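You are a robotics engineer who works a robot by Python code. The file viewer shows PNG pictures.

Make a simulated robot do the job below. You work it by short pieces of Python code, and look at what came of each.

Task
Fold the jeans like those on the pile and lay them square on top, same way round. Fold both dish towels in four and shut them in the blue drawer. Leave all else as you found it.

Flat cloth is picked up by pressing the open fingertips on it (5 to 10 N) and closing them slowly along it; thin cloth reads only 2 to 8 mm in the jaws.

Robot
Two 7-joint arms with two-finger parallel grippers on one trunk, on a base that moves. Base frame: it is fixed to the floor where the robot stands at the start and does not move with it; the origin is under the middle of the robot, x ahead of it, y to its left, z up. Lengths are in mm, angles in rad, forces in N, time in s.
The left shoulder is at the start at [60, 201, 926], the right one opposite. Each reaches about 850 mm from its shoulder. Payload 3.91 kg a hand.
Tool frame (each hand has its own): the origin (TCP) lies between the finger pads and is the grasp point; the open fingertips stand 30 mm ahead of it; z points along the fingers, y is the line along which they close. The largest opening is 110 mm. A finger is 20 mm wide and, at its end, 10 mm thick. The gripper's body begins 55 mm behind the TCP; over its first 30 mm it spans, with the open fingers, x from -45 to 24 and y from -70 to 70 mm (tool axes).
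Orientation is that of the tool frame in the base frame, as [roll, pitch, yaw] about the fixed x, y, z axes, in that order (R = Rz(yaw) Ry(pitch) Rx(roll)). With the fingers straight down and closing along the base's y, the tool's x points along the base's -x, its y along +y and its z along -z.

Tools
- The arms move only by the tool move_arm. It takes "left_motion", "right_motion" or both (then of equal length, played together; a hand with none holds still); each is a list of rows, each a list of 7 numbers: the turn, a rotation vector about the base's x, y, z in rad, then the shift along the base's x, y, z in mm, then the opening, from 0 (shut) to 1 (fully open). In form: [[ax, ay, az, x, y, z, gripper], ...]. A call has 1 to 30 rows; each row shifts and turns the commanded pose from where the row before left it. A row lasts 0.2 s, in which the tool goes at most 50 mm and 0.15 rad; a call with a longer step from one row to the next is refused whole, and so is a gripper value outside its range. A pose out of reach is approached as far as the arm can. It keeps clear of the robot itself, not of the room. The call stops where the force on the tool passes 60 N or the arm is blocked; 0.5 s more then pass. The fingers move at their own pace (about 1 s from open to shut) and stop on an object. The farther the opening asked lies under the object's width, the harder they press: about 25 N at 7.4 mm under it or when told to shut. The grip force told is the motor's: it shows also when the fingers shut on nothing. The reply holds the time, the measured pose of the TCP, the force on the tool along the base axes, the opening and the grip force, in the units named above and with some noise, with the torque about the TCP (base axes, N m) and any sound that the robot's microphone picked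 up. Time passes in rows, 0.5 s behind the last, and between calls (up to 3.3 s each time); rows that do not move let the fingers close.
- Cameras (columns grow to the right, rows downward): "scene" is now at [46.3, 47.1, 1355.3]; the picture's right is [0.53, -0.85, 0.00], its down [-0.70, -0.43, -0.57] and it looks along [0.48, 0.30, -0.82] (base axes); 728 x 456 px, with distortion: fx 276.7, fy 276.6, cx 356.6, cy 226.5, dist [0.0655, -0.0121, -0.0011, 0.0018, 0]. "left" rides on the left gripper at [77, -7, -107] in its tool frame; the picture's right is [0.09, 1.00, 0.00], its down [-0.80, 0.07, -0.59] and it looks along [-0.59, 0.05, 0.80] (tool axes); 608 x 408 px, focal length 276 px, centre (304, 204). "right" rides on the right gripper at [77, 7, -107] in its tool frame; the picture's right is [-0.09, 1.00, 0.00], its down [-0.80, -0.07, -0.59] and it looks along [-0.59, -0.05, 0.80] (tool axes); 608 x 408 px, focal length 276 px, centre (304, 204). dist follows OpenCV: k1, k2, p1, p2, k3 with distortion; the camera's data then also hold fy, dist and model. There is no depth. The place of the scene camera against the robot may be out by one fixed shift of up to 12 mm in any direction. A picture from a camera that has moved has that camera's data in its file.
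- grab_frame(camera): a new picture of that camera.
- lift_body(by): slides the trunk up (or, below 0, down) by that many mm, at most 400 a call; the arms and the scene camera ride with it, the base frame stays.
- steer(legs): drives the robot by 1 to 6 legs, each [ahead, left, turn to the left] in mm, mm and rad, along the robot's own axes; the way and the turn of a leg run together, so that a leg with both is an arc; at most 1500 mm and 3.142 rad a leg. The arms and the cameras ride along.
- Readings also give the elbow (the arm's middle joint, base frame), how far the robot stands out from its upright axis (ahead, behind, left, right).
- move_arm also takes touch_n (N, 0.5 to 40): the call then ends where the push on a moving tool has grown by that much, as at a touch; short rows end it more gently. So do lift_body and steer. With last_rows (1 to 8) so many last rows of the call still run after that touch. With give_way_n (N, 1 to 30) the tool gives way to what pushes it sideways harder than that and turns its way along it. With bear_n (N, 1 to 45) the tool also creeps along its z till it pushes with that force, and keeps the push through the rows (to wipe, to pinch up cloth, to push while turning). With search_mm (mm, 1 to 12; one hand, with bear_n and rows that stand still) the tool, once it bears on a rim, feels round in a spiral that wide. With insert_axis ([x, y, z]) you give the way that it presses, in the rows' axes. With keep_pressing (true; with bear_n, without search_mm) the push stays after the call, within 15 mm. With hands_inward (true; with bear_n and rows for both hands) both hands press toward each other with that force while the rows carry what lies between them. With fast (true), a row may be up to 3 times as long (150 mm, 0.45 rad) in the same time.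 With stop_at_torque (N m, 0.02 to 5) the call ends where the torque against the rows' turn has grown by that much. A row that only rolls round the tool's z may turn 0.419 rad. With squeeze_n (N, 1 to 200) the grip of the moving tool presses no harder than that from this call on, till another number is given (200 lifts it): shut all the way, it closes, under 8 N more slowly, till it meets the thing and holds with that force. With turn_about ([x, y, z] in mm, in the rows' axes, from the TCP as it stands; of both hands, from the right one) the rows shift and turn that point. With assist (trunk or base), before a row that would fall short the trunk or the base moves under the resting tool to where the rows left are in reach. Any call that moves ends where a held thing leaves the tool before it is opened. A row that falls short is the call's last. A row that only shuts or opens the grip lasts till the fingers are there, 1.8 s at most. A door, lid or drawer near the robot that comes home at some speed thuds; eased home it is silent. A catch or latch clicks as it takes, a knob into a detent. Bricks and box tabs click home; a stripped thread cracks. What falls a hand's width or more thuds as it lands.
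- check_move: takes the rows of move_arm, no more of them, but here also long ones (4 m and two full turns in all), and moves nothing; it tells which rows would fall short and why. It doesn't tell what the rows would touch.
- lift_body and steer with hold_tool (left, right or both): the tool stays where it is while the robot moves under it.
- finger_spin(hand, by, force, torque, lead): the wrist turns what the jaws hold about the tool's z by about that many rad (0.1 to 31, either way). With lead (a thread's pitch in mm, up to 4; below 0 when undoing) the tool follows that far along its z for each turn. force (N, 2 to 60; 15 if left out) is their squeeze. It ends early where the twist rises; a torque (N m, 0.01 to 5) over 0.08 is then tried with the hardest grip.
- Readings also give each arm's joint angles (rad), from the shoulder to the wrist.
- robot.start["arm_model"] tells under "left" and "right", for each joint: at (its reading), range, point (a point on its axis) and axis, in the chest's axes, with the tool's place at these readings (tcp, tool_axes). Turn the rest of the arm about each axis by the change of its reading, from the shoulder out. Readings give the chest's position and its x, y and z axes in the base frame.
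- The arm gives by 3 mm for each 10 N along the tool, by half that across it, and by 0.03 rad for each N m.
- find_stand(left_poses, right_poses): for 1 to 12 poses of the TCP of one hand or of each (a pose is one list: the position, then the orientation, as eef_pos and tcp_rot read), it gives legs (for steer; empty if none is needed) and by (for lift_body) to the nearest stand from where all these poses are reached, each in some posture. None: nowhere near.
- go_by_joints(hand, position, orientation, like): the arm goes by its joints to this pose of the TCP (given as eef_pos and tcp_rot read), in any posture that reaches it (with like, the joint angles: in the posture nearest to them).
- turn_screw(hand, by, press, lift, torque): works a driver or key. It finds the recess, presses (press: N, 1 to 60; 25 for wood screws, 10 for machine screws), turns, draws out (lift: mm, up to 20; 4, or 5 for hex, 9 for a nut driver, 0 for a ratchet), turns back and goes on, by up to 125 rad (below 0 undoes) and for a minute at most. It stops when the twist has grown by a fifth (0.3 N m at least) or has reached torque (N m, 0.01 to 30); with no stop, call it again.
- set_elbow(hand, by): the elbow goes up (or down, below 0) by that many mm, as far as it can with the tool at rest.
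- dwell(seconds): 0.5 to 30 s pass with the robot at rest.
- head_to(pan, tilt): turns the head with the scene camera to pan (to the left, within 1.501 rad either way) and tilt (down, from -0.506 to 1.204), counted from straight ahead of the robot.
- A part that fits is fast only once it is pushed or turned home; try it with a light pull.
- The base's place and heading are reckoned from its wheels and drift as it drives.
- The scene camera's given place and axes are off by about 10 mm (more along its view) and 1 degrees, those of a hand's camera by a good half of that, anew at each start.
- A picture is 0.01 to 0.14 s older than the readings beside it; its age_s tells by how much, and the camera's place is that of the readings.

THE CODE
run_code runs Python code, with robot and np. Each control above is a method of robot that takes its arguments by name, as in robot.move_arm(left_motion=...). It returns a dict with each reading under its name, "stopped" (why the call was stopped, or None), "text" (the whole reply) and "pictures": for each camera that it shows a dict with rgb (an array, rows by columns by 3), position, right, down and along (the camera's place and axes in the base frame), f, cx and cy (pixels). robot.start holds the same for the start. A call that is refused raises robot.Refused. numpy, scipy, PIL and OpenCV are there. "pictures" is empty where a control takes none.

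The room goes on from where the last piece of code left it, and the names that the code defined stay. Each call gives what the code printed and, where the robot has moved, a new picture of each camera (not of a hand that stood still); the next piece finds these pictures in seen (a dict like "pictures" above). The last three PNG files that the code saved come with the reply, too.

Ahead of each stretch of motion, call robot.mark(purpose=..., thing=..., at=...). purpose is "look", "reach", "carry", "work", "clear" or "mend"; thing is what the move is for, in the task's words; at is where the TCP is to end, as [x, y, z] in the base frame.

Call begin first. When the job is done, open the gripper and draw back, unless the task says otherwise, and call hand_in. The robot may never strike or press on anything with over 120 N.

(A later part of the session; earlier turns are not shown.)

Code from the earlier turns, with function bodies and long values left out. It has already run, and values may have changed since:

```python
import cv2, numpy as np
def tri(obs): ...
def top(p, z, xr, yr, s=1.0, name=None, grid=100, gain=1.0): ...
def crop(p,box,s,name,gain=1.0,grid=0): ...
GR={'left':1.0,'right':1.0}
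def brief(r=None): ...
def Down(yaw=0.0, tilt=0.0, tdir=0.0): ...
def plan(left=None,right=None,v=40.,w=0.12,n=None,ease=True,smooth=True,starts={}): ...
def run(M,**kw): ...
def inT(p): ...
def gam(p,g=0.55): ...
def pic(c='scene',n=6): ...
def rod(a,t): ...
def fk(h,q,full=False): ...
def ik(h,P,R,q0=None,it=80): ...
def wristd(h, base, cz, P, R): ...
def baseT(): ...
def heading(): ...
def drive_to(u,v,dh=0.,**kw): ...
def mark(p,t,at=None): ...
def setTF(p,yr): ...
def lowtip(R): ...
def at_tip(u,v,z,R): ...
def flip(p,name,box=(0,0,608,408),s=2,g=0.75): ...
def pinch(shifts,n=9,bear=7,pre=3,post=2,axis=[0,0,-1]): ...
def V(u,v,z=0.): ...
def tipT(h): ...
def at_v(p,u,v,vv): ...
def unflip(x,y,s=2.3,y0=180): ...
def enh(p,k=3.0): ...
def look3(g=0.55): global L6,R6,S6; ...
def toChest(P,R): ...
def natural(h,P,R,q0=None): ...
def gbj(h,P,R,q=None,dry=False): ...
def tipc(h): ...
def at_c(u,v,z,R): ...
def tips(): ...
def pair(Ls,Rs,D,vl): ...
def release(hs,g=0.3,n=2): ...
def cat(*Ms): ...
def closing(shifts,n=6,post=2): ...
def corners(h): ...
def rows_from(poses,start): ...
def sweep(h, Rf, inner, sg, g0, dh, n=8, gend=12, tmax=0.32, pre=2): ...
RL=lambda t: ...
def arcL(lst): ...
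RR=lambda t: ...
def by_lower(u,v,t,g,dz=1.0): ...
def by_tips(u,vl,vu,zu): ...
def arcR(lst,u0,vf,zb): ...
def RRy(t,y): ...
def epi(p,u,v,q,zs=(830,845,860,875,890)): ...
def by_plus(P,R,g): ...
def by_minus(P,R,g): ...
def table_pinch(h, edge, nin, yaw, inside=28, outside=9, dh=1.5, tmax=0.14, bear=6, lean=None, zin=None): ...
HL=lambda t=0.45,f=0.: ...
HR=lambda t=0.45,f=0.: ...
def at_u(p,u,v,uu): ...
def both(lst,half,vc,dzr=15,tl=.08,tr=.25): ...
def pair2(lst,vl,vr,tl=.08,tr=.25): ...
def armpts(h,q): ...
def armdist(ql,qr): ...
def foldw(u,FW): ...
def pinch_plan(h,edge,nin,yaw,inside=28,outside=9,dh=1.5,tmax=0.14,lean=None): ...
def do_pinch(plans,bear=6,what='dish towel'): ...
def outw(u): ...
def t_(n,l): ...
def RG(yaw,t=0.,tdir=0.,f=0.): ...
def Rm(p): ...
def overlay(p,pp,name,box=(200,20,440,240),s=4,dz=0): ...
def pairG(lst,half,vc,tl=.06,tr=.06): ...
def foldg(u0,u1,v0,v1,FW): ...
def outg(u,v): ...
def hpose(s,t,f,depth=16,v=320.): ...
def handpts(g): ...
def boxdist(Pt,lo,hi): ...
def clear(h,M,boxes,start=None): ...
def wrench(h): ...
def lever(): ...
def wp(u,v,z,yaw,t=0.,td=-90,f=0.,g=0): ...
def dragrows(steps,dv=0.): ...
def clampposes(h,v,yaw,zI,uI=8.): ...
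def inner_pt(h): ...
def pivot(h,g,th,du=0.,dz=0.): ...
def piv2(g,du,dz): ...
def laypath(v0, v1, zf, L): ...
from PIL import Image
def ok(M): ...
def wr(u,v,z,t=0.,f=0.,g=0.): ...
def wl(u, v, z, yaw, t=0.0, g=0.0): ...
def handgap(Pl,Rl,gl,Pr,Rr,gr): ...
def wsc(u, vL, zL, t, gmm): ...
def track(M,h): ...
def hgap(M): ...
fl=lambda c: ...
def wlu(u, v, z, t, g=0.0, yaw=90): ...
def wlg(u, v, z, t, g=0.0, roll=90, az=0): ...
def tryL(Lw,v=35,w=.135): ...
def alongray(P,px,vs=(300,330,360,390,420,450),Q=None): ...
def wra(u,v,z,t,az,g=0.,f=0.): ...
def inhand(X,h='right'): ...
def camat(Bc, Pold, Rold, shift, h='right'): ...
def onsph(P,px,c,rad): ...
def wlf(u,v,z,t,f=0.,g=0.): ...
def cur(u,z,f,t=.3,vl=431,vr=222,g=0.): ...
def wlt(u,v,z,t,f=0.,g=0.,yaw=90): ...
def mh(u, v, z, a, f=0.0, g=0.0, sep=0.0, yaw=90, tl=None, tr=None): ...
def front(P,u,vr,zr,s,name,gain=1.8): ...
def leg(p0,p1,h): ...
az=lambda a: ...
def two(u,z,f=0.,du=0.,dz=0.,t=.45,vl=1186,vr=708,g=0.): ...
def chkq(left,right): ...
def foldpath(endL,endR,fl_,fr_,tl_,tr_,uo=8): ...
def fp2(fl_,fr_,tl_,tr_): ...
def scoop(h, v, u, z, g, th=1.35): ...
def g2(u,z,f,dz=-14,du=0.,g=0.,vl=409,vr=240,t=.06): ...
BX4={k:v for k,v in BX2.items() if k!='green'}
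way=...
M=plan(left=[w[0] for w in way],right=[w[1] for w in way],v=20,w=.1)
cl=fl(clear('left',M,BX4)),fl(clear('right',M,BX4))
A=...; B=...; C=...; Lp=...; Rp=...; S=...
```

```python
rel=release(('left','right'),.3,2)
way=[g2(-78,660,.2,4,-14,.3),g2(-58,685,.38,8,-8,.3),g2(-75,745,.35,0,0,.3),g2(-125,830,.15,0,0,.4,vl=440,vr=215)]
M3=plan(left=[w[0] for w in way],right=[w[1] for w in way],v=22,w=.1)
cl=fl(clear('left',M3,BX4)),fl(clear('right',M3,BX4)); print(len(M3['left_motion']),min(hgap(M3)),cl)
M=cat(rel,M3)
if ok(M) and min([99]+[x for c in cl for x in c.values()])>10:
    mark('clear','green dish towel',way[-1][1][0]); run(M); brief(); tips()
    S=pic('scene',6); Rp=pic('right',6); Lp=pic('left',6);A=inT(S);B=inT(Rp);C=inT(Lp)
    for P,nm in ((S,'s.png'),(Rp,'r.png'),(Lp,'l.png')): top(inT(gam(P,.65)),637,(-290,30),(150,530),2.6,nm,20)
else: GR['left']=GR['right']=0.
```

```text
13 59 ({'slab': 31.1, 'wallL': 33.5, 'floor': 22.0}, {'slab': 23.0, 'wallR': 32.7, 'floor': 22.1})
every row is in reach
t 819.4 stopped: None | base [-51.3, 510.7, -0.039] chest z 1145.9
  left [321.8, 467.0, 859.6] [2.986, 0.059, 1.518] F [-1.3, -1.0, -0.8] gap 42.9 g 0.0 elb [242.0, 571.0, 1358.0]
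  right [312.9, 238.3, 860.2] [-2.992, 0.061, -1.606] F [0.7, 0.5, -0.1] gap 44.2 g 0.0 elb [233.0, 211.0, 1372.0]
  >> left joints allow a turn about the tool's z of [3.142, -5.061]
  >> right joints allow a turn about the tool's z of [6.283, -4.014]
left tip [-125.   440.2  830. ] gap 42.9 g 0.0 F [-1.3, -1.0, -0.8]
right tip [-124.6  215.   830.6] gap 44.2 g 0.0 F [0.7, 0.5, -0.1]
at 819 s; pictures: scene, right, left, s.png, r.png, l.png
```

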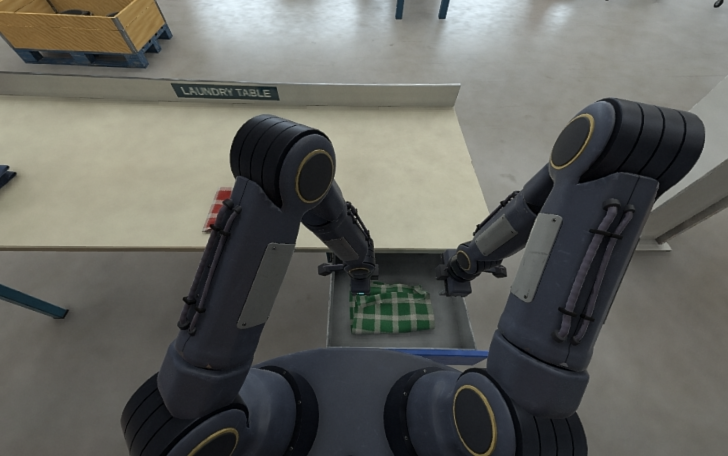

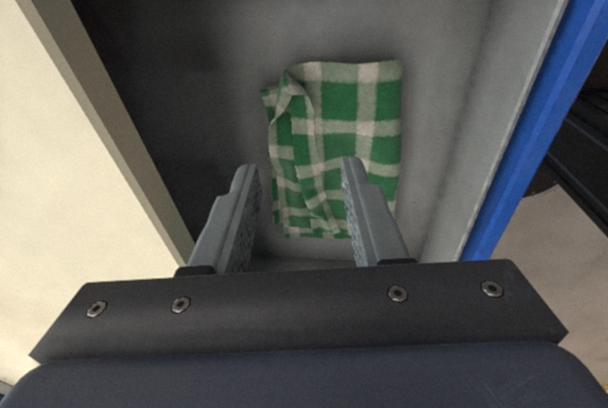

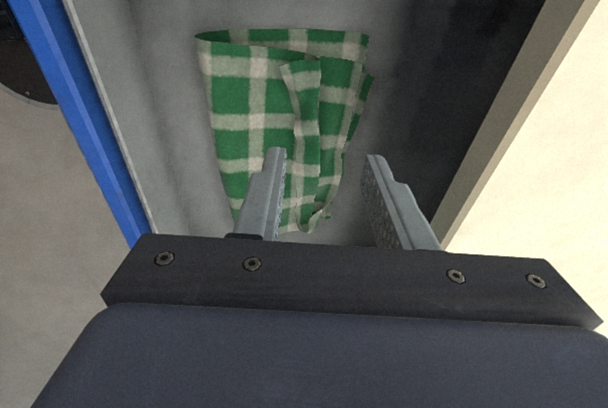

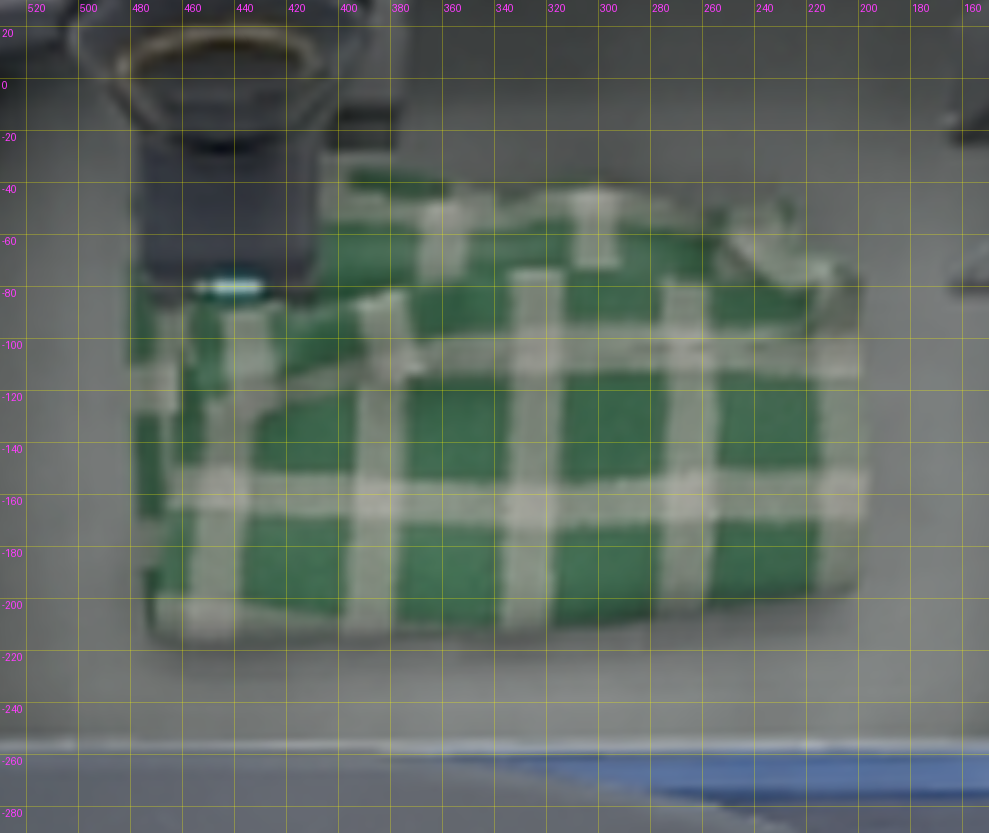

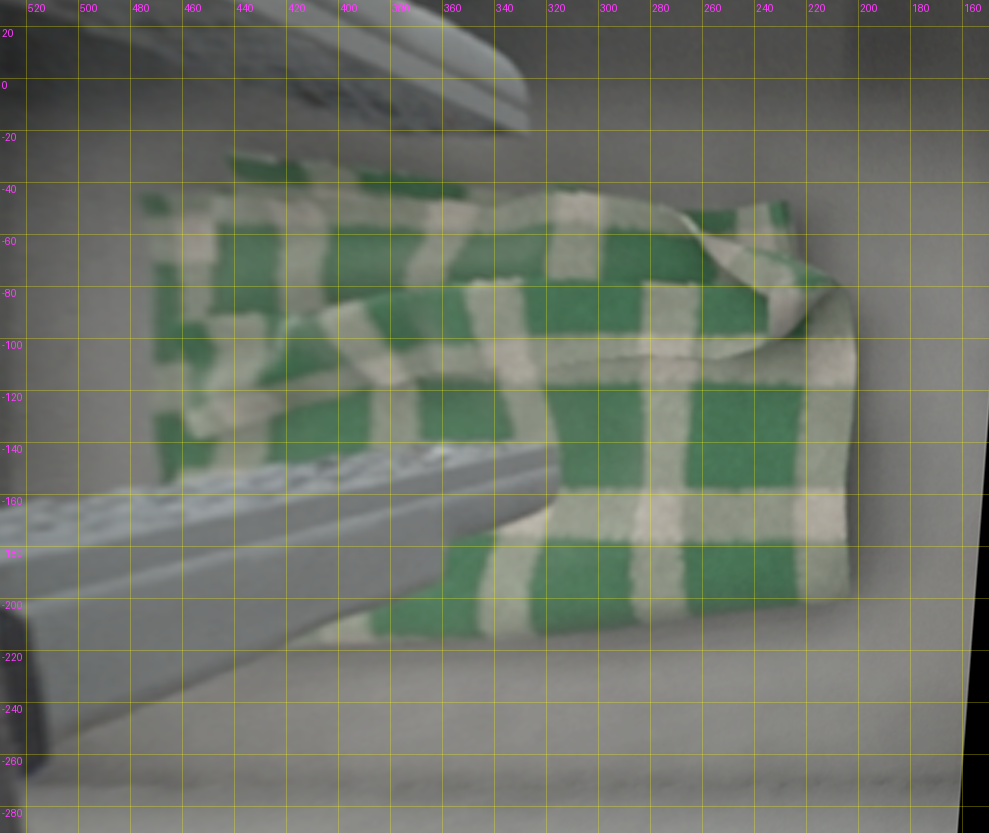

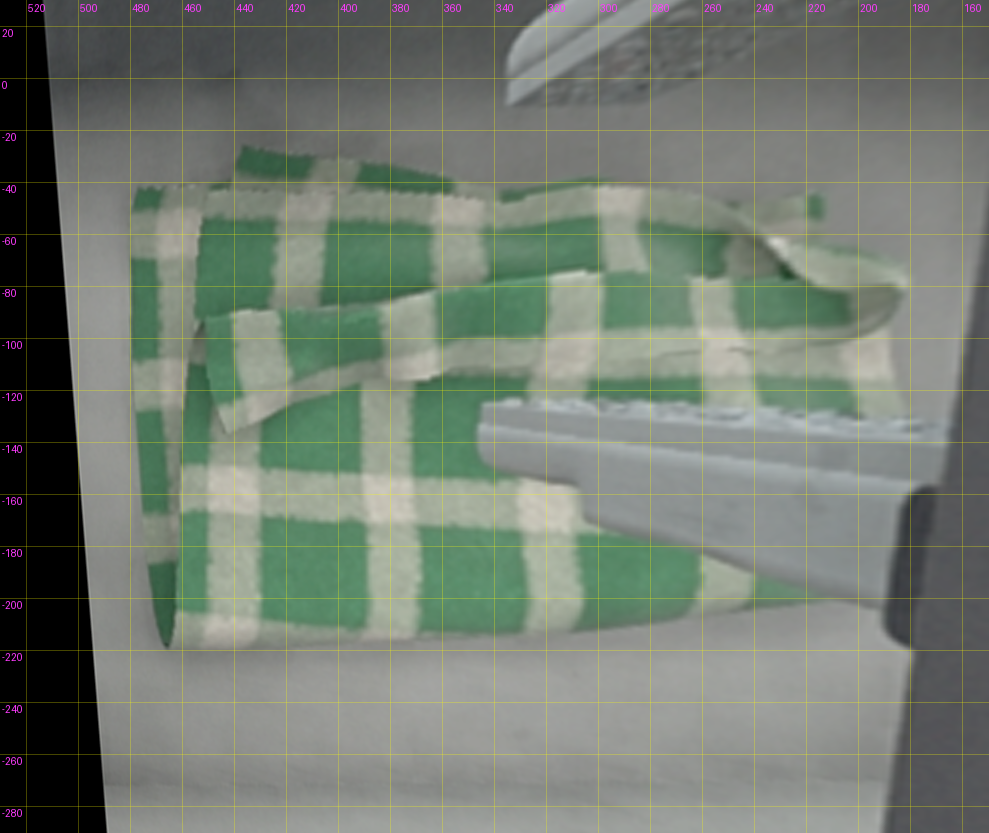

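```python
import inspect
print(brief())
```

```text
t 819.4 stopped: None | base [-51.3, 510.7, -0.039] chest z 1145.9
  left [321.8, 467.0, 859.6] [2.986, 0.059, 1.518] F [-1.3, -1.0, -0.8] gap 42.9 g 0.0 elb [242.0, 571.0, 1358.0]
  right [312.9, 238.3, 860.2] [-2.992, 0.061, -1.606] F [0.7, 0.5, -0.1] gap 44.2 g 0.0 elb [233.0, 211.0, 1372.0]
  >> left joints allow a turn about the tool's z of [3.142, -5.061]
  >> right joints allow a turn about the tool's z of [6.283, -4.014]
None
at 819 s; pictures: none, as the robot has not moved
```

```python
ps=pic('scene',8); pl=pic('left',6); pr=pic('right',6)
crop(ps,(150,60,650,456),2.4,'s.png')
I1=top(inT(gam(pl,.7)),636,(-290,60),(100,560),2.0,None,50)
I2=top(inT(gam(pr,.7)),636,(-290,60),(100,560),2.0,None,50)
I=Image.new('RGB',(I1.width*2,I1.height)); I.paste(I1,(0,0)); I.paste(I2,(I1.width,0)); I.save('t.png')
J=Image.new('RGB',(1216,408)); J.paste(Image.fromarray(gam(pl,.7)['rgb']),(0,0)); J.paste(Image.fromarray(gam(pr,.7)['rgb']),(608,0)); J=J.resize((1824,612),Image.BICUBIC); J.save('h.png')
print(BX4)
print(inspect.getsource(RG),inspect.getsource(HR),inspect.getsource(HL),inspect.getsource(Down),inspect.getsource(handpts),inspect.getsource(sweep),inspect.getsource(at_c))
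```

```text
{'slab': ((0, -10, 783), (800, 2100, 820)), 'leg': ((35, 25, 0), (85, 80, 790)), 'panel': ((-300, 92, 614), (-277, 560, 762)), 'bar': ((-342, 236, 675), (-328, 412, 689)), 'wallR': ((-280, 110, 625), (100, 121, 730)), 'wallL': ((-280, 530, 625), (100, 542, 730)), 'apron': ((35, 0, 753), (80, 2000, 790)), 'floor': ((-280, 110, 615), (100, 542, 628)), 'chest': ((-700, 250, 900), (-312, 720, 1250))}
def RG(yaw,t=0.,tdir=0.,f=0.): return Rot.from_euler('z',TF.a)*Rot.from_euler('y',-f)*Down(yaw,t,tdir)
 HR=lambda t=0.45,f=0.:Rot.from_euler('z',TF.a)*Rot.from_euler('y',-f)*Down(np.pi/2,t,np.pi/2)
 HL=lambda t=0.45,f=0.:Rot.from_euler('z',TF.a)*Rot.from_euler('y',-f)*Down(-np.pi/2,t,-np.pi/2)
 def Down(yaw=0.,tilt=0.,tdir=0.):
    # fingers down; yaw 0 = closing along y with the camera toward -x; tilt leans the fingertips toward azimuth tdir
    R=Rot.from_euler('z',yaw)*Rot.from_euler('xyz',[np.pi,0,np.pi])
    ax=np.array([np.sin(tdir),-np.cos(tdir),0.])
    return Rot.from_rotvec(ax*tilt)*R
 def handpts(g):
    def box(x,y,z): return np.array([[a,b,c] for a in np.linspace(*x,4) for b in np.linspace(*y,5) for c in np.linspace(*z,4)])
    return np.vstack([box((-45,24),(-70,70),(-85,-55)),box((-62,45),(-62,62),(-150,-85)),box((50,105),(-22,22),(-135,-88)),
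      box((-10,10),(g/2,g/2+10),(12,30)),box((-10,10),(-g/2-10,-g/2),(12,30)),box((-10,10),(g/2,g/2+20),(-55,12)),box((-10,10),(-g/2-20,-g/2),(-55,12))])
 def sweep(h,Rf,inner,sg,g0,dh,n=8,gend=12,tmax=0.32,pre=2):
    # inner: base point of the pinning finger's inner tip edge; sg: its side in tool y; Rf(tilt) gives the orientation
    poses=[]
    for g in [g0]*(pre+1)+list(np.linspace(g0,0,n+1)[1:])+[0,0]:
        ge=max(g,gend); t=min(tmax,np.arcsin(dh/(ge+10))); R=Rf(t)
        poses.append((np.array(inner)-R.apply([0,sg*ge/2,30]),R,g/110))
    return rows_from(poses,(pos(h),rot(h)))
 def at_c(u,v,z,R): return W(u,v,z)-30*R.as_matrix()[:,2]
at 819 s; pictures: s.png, t.png, h.png
```

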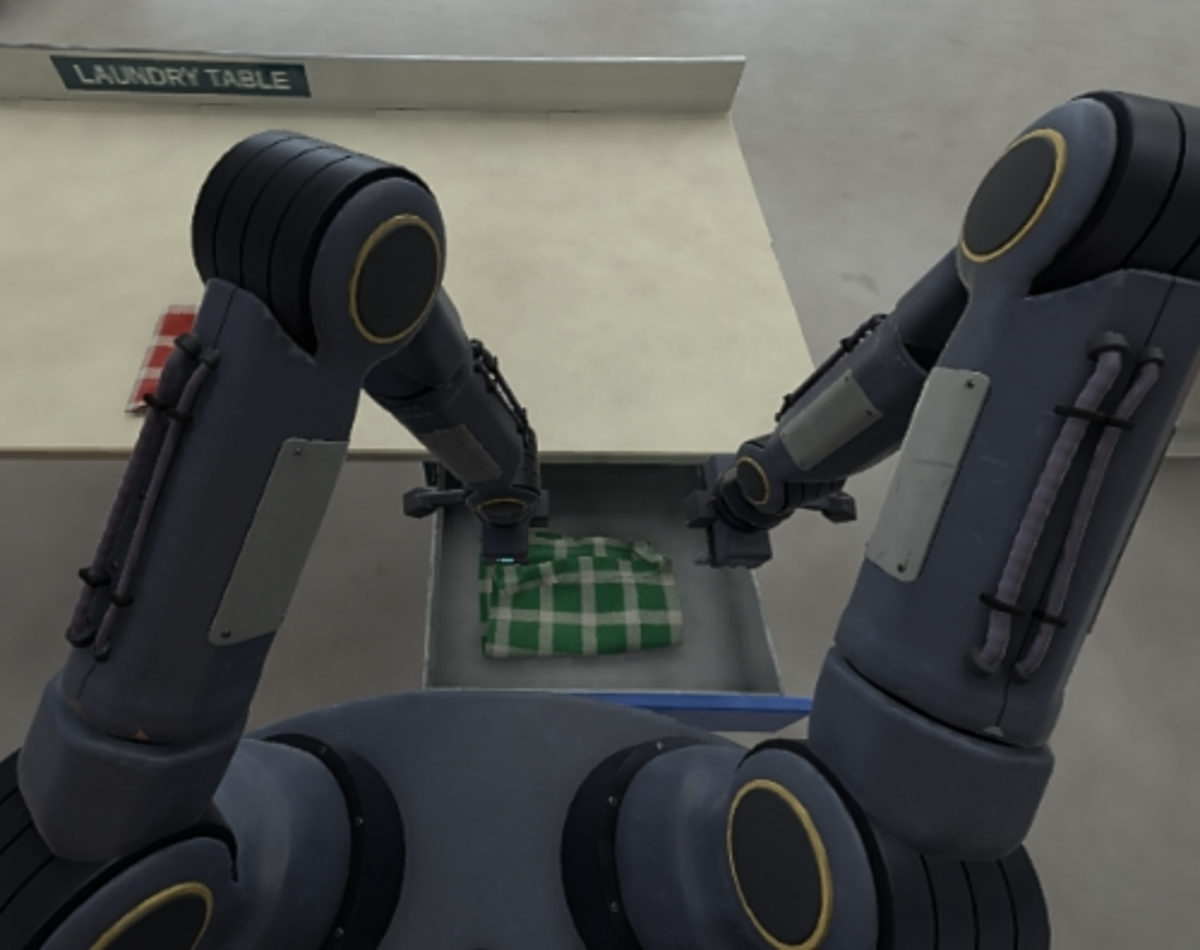

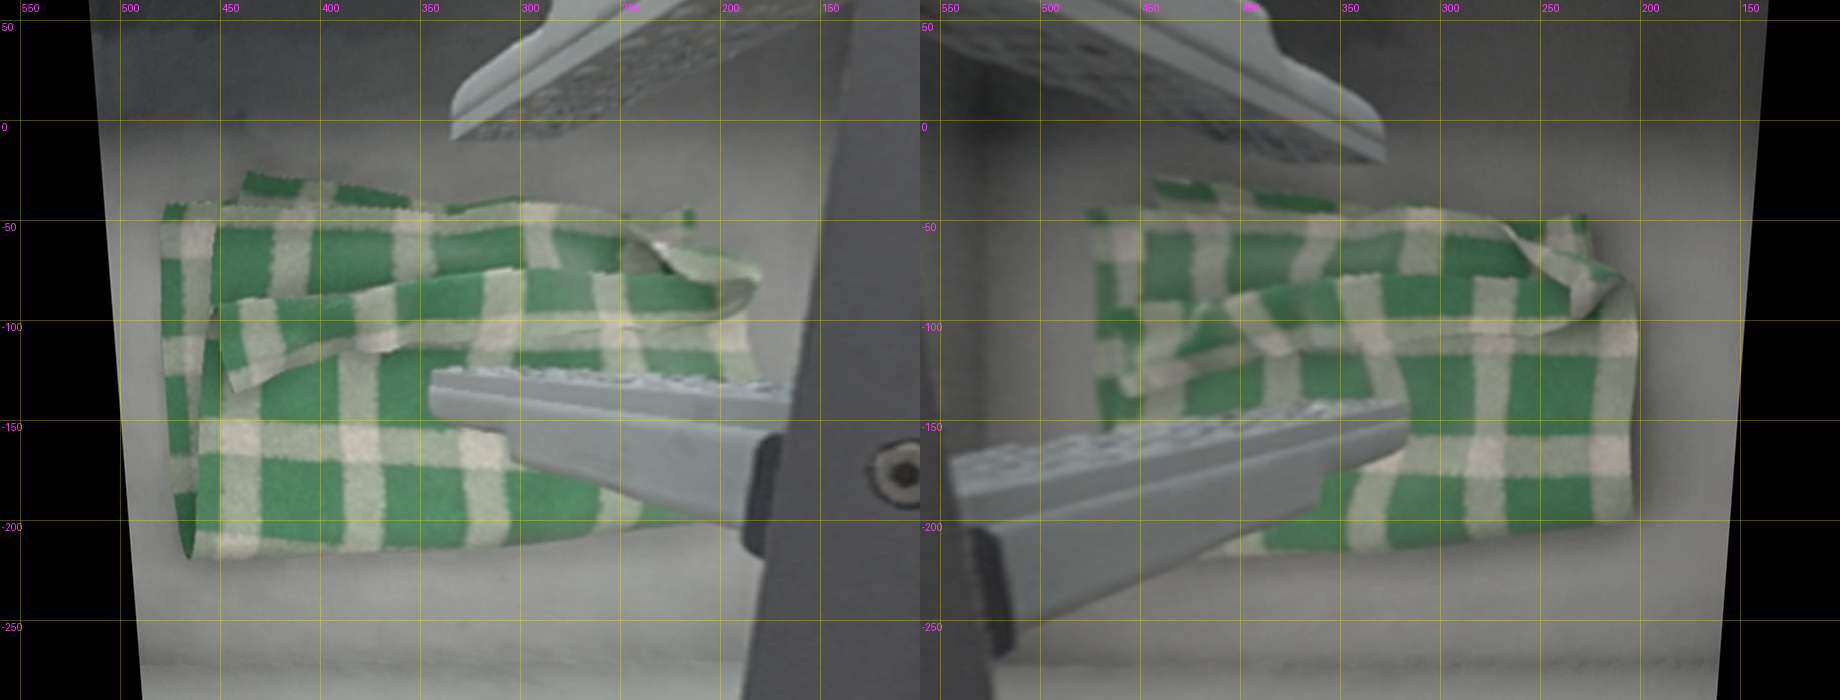

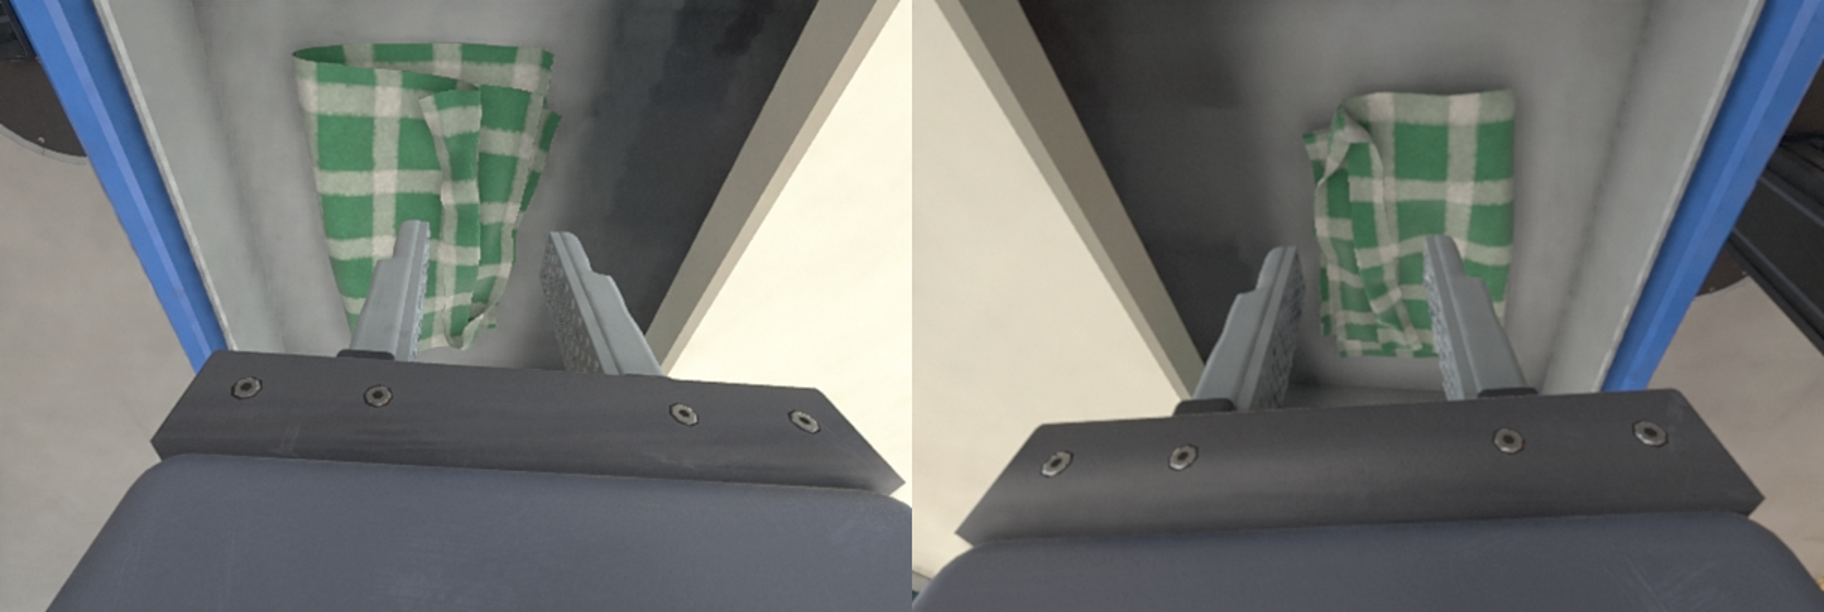

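```python
pl=pic('left',10); pr=pic('right',10)
crop(gam(pl,.7),(180,15,400,245),5.5,'a.png',grid=20)
crop(gam(pr,.7),(240,45,420,250),6,'b.png',grid=20)
crop(gam(ps,.7),(335,265,450,345),10,'c.png',grid=10)
```

```text
at 819 s; pictures: a.png, b.png, c.png
```

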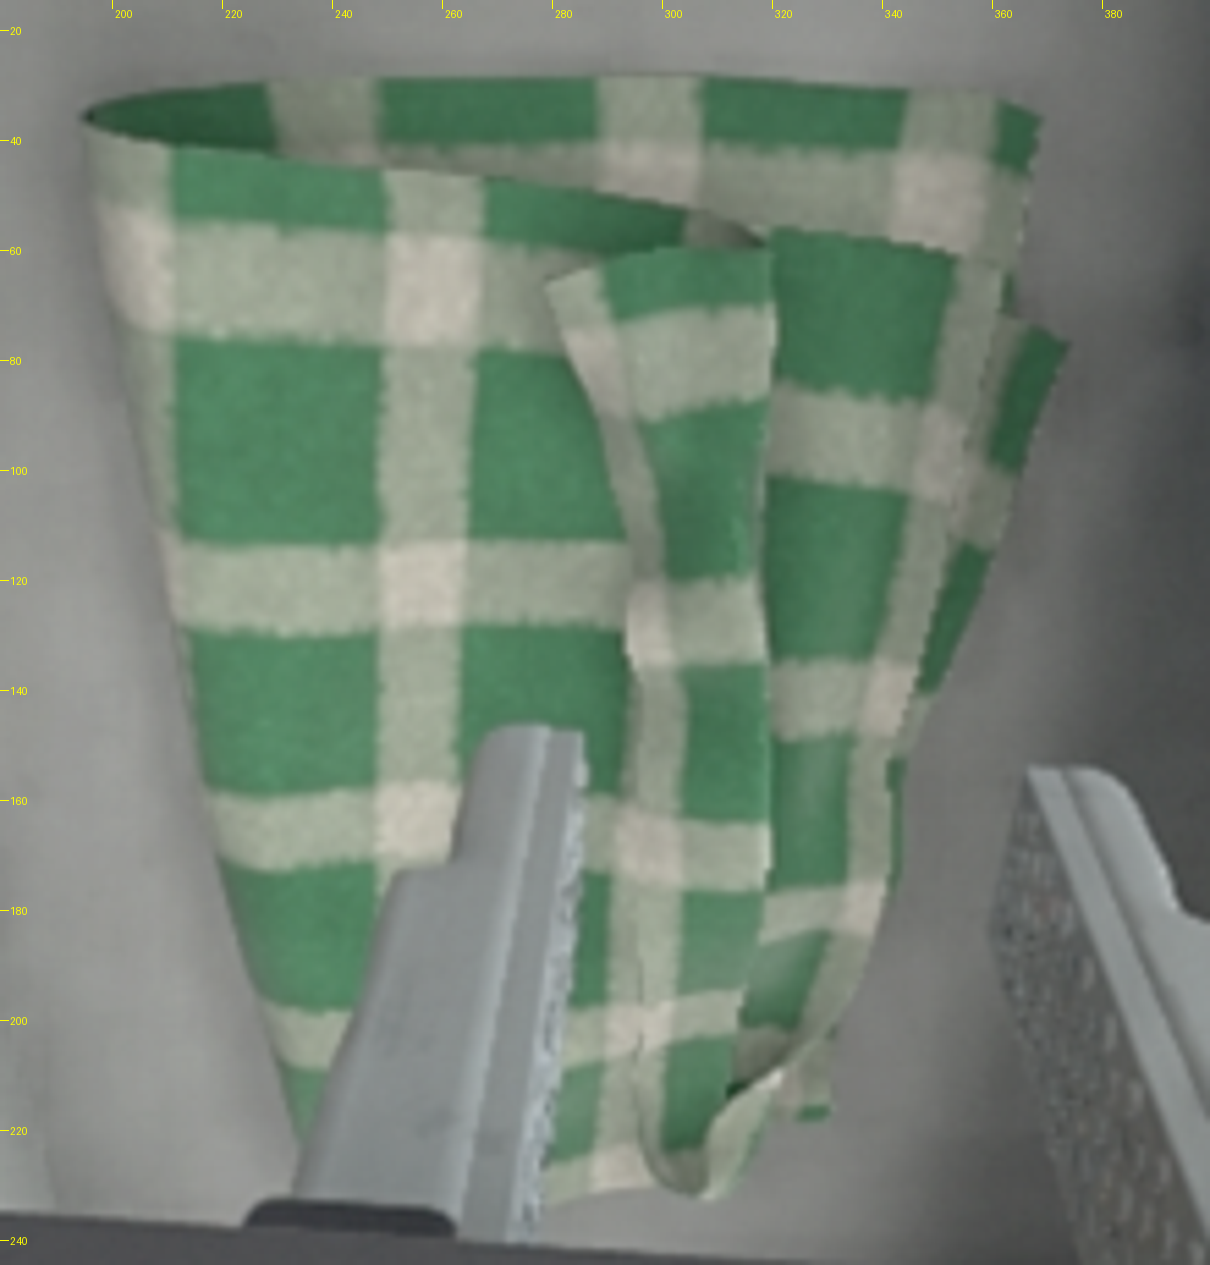

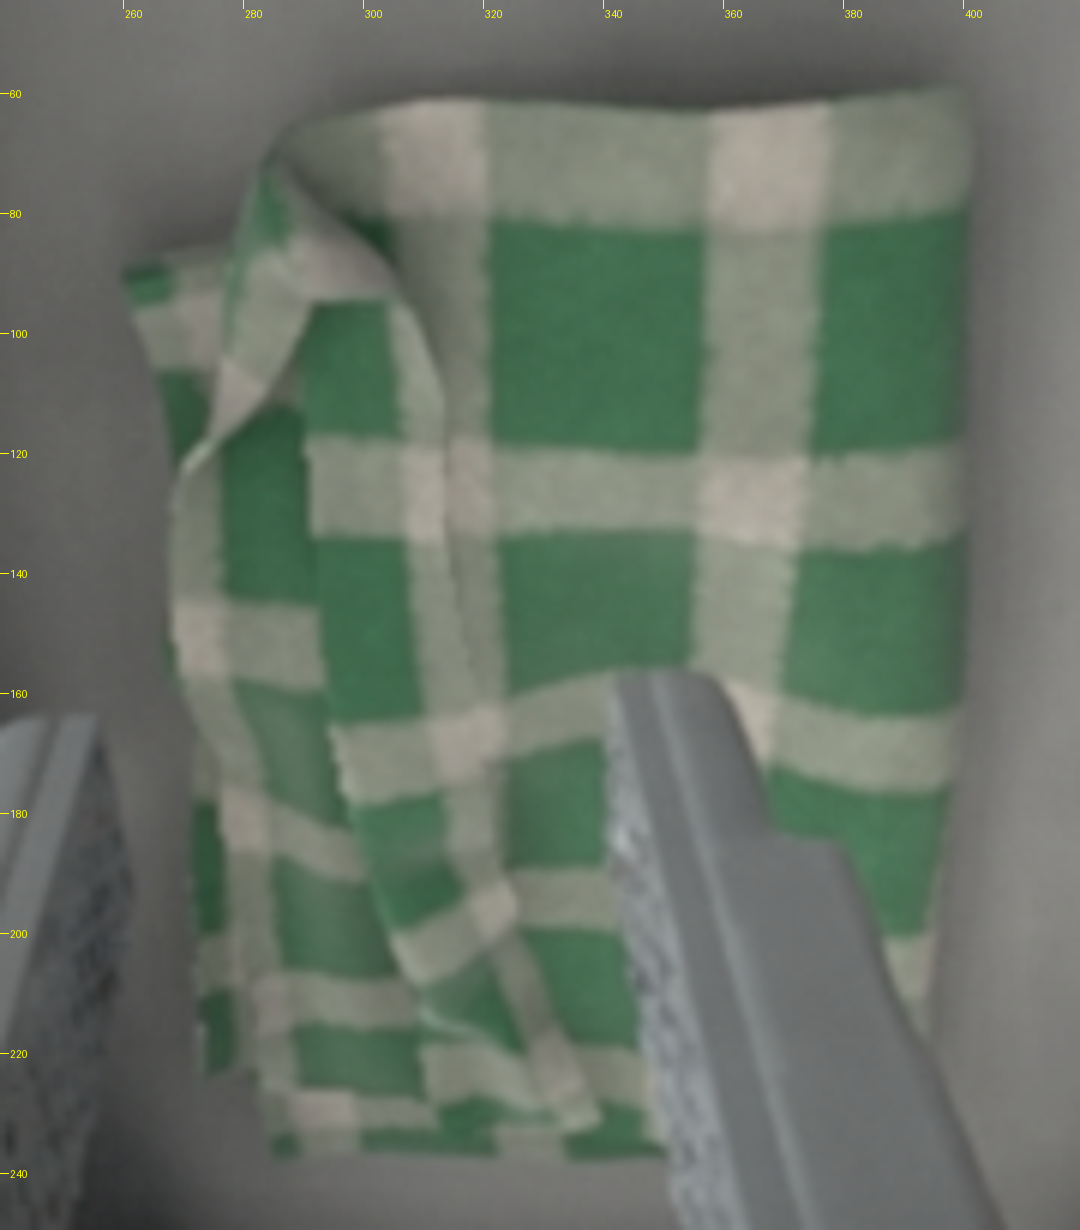

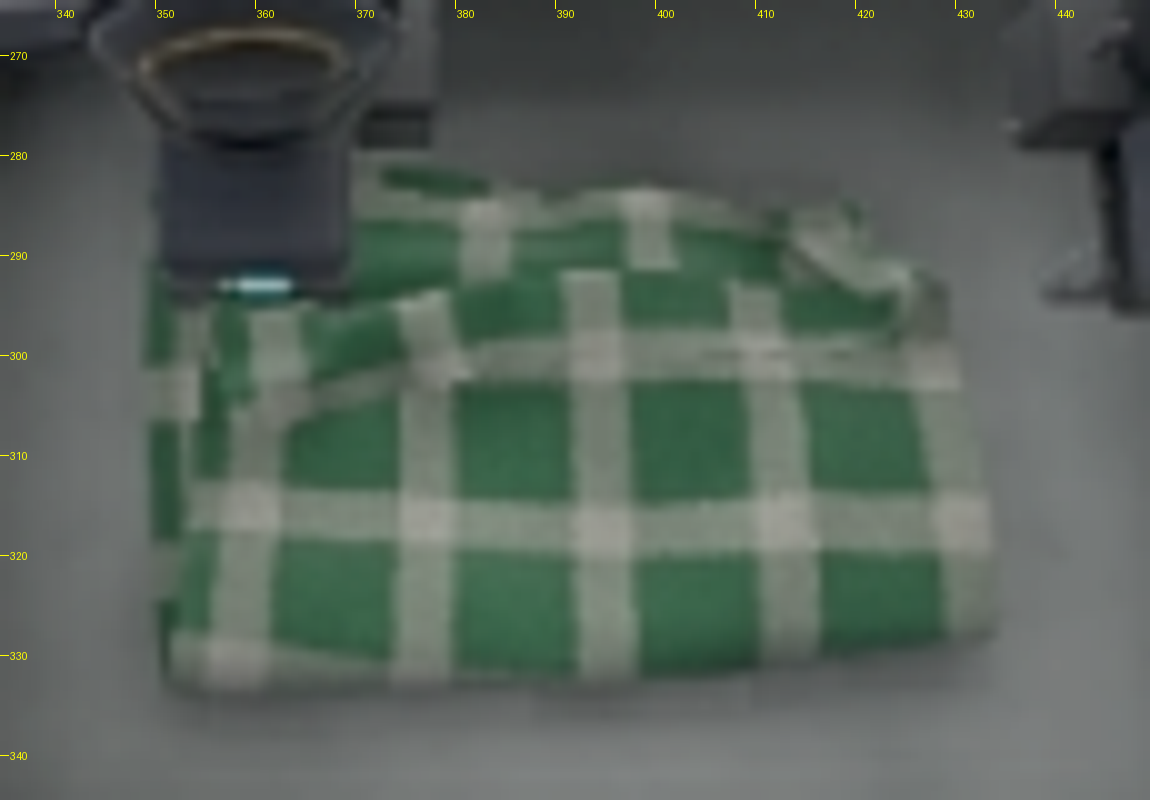

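```python
L,R_=inT(pl),inT(pr)
for nm,a,b in [('corner',(279.5,66.5),(339,231.5)),('edge s2 near',(294,121),(324.5,199.5)),('edge s2 far',(294,135),(323,191)),('crease s2 near',(318,119),(308,208)),('crease s2 far',(319,135),(304,200)),('crease s3 a',(319.5,164),(297,178)),('crease s3 b',(319.5,176),(295,166)),('crease s4 a',(315.5,194),(292,134)),('crease s4 b',(314,203),(291,118)),('ear',(306,231),(285,69)),('ear2',(322,209),(276,112)),('BR corner',(330,217),(260,89)),('BL low',(374,77),(274,224)),('BL 2',(368,36),(285,237))]:
    try: print(nm, tri([L,R_],[a,b]))
    except Exception as e: print(e); break
```

```text
tri() takes 1 positional argument but 2 were given
at 819 s; pictures: none, as the robot has not moved
```

```python
Lc,Rc=inT(pl),inT(pr)
for nm,a,b in [('corner',(279.5,66.5),(339,231.5)),('edge s2 near',(294,121),(324.5,199.5)),('edge s2 far',(294,135),(323,191)),('crease s2 near',(318,119),(308,208)),('crease s2 far',(319,135),(304,200)),('crease s3 a',(319.5,164),(297,178)),('crease s3 b',(319.5,176),(295,166)),('crease s4 a',(315.5,194),(292,134)),('crease s4 b',(314,203),(291,118)),('ear',(306,231),(285,69)),('ear2',(322,209),(276,112)),('BR corner',(330,217),(260,89)),('BL low',(374,77),(274,224)),('BL 2',(368,36),(285,237))]:
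    X,e=tri([(Lc,*a),(Rc,*b)]); print(nm,X.round(1),np.round(e,1))
```

```text
corner [-137.1  445.   646.9] [0.6 0.6]
edge s2 near [-116.7  383.9  642.6] [0. 0.]
edge s2 far [-115.6  366.6  644.8] [0.3 0.3]
crease s2 near [-91.6 391.9 653.7] [1.6 1.6]
crease s2 far [-88.3 373.5 657.8] [1. 1.]
crease s3 a [-83.  334.  660.5] [0.8 0.8]
crease s3 b [-81.6 315.5 660.8] [1.6 1.6]
crease s4 a [-80.5 276.6 650.5] [1.4 1.4]
crease s4 b [-80.6 257.6 648.2] [1.8 1.8]
ear [-85.2 202.7 653.8] [1.7 1.7]
ear2 [-66.3 248.2 652.2] [0.3 0.3]
BR corner [-49.2 224.3 645.2] [1.1 1.1]
BL low [-30.3 438.5 643. ] [1.8 1.8]
BL 2 [-43.2 476.7 635. ] [0.8 0.8]
at 819 s; pictures: none, as the robot has not moved
```

```python
from scipy.ndimage import gaussian_filter as gf
def gmap(p,z,ur,vr,s=1.0):
    I=np.asarray(top(p,z,ur,vr,s,None,0)).astype(float); g=np.log(I[...,0]+8)-0.6*np.log(I[...,1]+8)
    g=gf(g,1.5)-gf(g,10); return g/np.sqrt(gf(g*g,10)+1e-4)
ur,vr=(-230,-20),(190,490)
zs=np.arange(626,672,1.)
C=np.array([gf((gmap(Lc,z,ur,vr)-gmap(Rc,z,ur,vr))**2,[4,12]) for z in zs])
H=zs[C.argmin(0)]; Q=C.min(0)
print('     ',' '.join('%4d'%v for v in range(470,195,-20)))
for u in range(-30,-225,-10):
    print('%5d'%u,' '.join(('%4d'%H[int(ur[1]-u),int(vr[1]-v)] if Q[int(ur[1]-u),int(vr[1]-v)]<.35 else '   .') for v in range(470,195,-20)))
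I1=top(inT(gam(pl,.7)),645,(-230,-10),(180,500),3.0,None,25)
I2=top(inT(gam(pr,.7)),645,(-230,-10),(180,500),3.0,None,25)
I=Image.new('RGB',(I1.width*2,I1.height)); I.paste(I1,(0,0)); I.paste(I2,(I1.width,0)); I.save('t.png')
```

```text
470  450  430  410  390  370  350  330  310  290  270  250  230  210
  -30  638  641  664  662  658  641  634  639  644  641  640  668  656  649
  -40  636  639    .    .  671  671  668  659  660  648  646  660  660  653
  -50    .    .  638  638  639    .    .    .    .  648  651  671  671  648
  -60  631  631    .  636  636  641  641    .    .    .    .    .    .  647
  -70  631  631  635  637    .    .    .    .    .    .    .    .    .  656
  -80  630  631  635  637    .    .    .    .    .    .    .    .    .    .
  -90    .    .    .    .    .    .    .  660  660    .  650    .    .    .
 -100    .    .    .    .    .    .    .  659  659  653  651    .    .    .
 -110    .    .    .    .    .    .  649  654  655  655  655  654  649  648
 -120    .    .    .    .  634  635    .    .    .    .    .    .    .  652
 -130    .    .  635  634  634  635    .    .    .    .    .    .    .    .
 -140    .    .  635  635    .    .    .    .    .    .    .    .    .    .
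 -150    .    .    .    .    .    .    .    .    .    .    .    .    .    .
 -160    .    .  666    .    .    .    .    .    .    .    .    .    .    .
 -170    .    .    .    .    .    .    .    .    .  649  633    .    .    .
 -180    .    .    .    .    .    .    .  647    .    .    .    .    .    .
 -190    .    .    .    .    .    .    .  651  651  657  657    .    .    .
 -200    .    .    .    .    .    .  652  652  653  655  655  655    .    .
 -210    .    .    .    .    .  651  651  651  650    .  671  664  645  631
 -220    .  668    .    .  650  649  652  651  649  654  657  650  639  636
at 819 s; pictures: t.png
```

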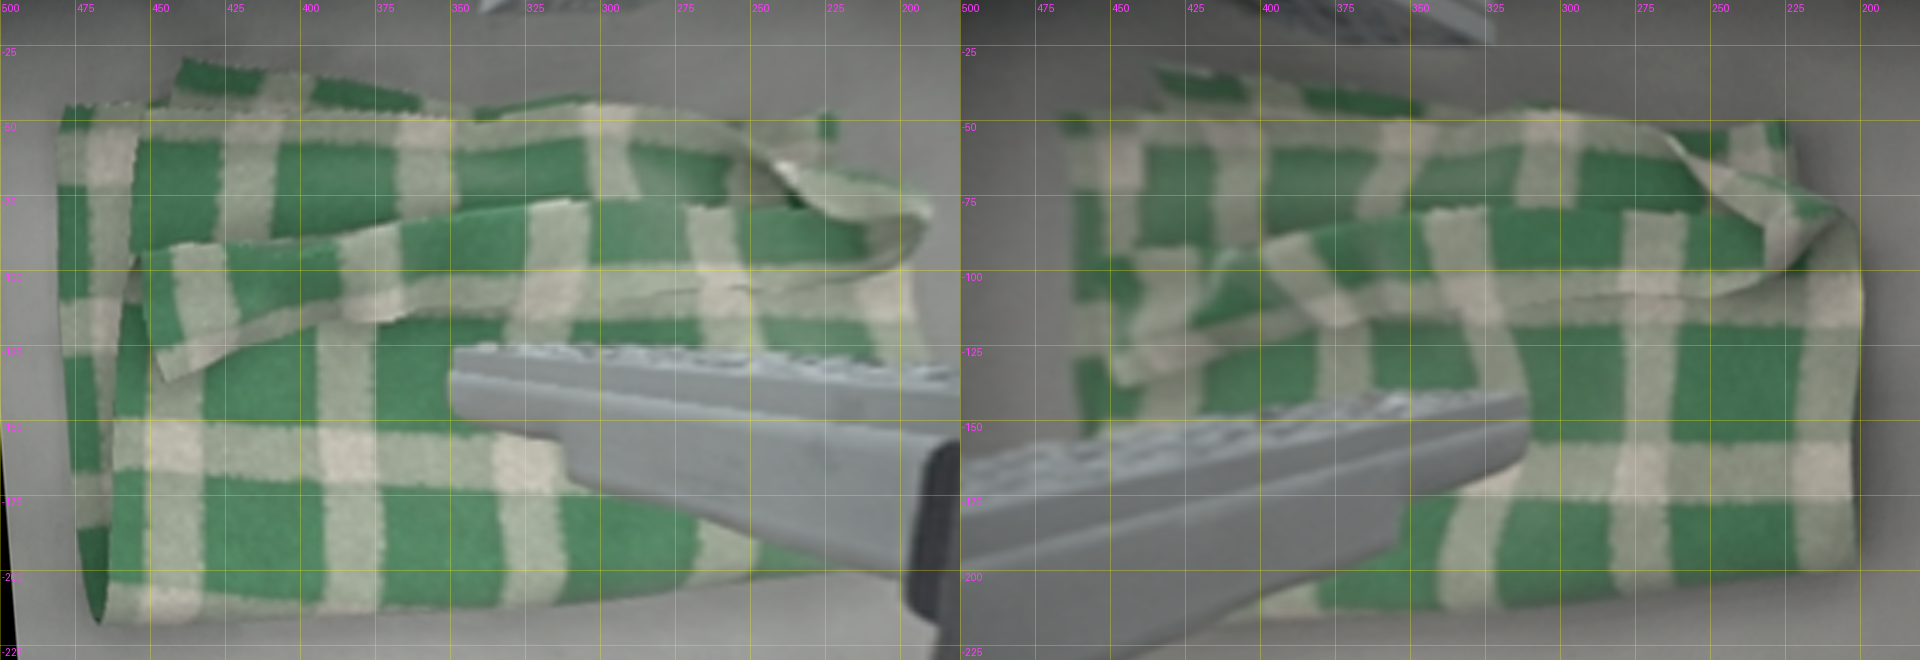

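```python
Lw=[wlf(-145,428,740,.1,.1,.1),wlf(-152,420,660,.1,.08,0),wlf(-152,420,638.5,.1,.08,0)]
Rw=[wr(-132,250,740,.1,.1,.1),wr(-135,265,665,.1,.08,0),wr(-135,265,644,.1,.08,0)]
M=plan(left=Lw,right=Rw,v=30)
print(len(M['left_motion']),hgap(M)); print(clear('left',M,BX4)); print(clear('right',M,BX4))
L2=[wlf(-135,420,639.5,.1,.08),wlf(-118,419,659,.1,.14),wlf(-100,417,669,.1,.2),wlf(-72,415,664,.1,.3),wlf(-56,415,648,.1,.36)]
R2=[wr(-114,265,644,.1,.1),wr(-100,263,657,.1,.16),wr(-85,261,662,.1,.24),wr(-65,259,657,.1,.32),wr(-52,257,648,.1,.38)]
M2=plan(left=L2,right=R2,v=10,starts={'left':Lw[-1],'right':Rw[-1]})
MM=cat(M,M2); print(len(M2['left_motion']),hgap(MM)); print(clear('left',MM,BX4)); print(clear('right',MM,BX4))
print(ok(MM) if len(MM['left_motion'])<=30 else ok(M))
```

```text
8 [108, 97, 86, 77, 66, 57, 56, 56]
{'slab': np.float64(84.2), 'leg': np.float64(319.6), 'panel': np.float64(45.7), 'bar': np.float64(103.8), 'wallR': np.float64(249.9), 'wallL': np.float64(13.3), 'apron': np.float64(122.0), 'floor': np.float64(8.7), 'chest': np.float64(85.9)}
{'slab': np.float64(70.8), 'leg': np.float64(170.5), 'panel': np.float64(62.7), 'bar': np.float64(120.8), 'wallR': np.float64(33.5), 'wallL': np.float64(216.8), 'apron': np.float64(106.6), 'floor': np.float64(14.2), 'chest': np.float64(98.8)}
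13 [108, 97, 86, 77, 66, 57, 56, 56, 56, 56, 56, 57, 58, 57, 57, 56, 56, 56, 57, 57, 58]
{'slab': np.float64(29.8), 'leg': np.float64(294.6), 'panel': np.float64(45.7), 'bar': np.float64(103.8), 'wallR': np.float64(244.0), 'wallL': np.float64(10.3), 'apron': np.float64(54.5), 'floor': np.float64(8.7), 'chest': np.float64(85.9)}
{'slab': np.float64(28.4), 'leg': np.float64(122.4), 'panel': np.float64(62.7), 'bar': np.float64(120.8), 'wallR': np.float64(21.8), 'wallL': np.float64(216.5), 'apron': np.float64(52.5), 'floor': np.float64(14.1), 'chest': np.float64(98.8)}
every row is in reach
True
at 819 s; pictures: scene
```

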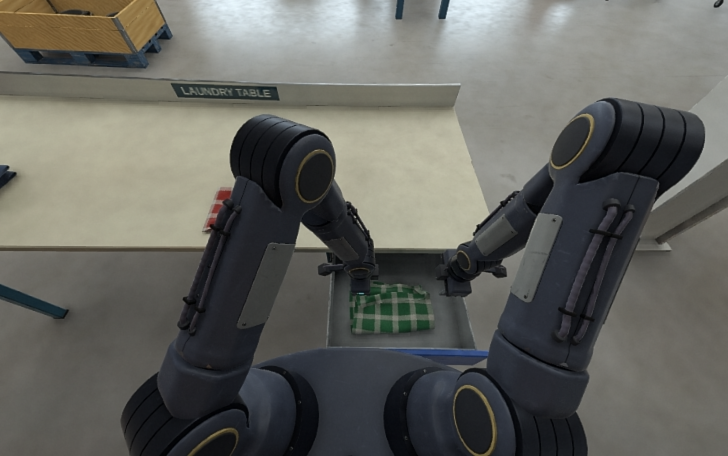

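```python
Lw=[wlf(-145,428,740,.04,.1,.1),wlf(-152,420,660,.04,.08,0),wlf(-152,420,638,.04,.08,0)]
M=plan(left=Lw,right=Rw,v=30)
print(hgap(M),clear('left',M,BX4)['wallL'])
robot.mark(purpose='mend',thing='green dish towel: top layer edge that fell back',at=[float(x) for x in Lw[-1][0]])
r=run(M); brief(); tips()
pl=pic('left',6); pr=pic('right',6)
J=Image.new('RGB',(1216,408)); J.paste(Image.fromarray(gam(pl,.7)['rgb']),(0,0)); J.paste(Image.fromarray(gam(pr,.7)['rgb']),(608,0)); J=J.resize((1824,612),Image.BICUBIC); J.save('h.png')
```

```text
[107, 94, 80, 70, 59, 51, 50, 50] 19.6
t 822.1 stopped: None | base [-51.3, 510.7, -0.039] chest z 1145.9
  left [295.4, 446.9, 668.2] [3.063, 0.045, 1.529] F [-1.1, -0.8, -0.6] gap 0.0 g 19.5 elb [253.0, 468.0, 1184.0]
  right [306.0, 288.1, 673.6] [-3.06, 0.098, -1.604] F [0.0, 0.2, 0.9] gap 0.0 g 19.4 elb [333.0, 272.0, 1187.0]
  >> left joints allow a turn about the tool's z of [4.887, -6.283]
  >> right joints allow a turn about the tool's z of [6.283, -1.222]
left tip [-152.8  419.5  638.3] gap 0.0 g 19.5 F [-1.1, -0.8, -0.6]
right tip [-135.6  265.6  643.8] gap 0.0 g 19.4 F [0.0, 0.2, 0.9]
at 822 s; pictures: scene, right, left, h.png
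```

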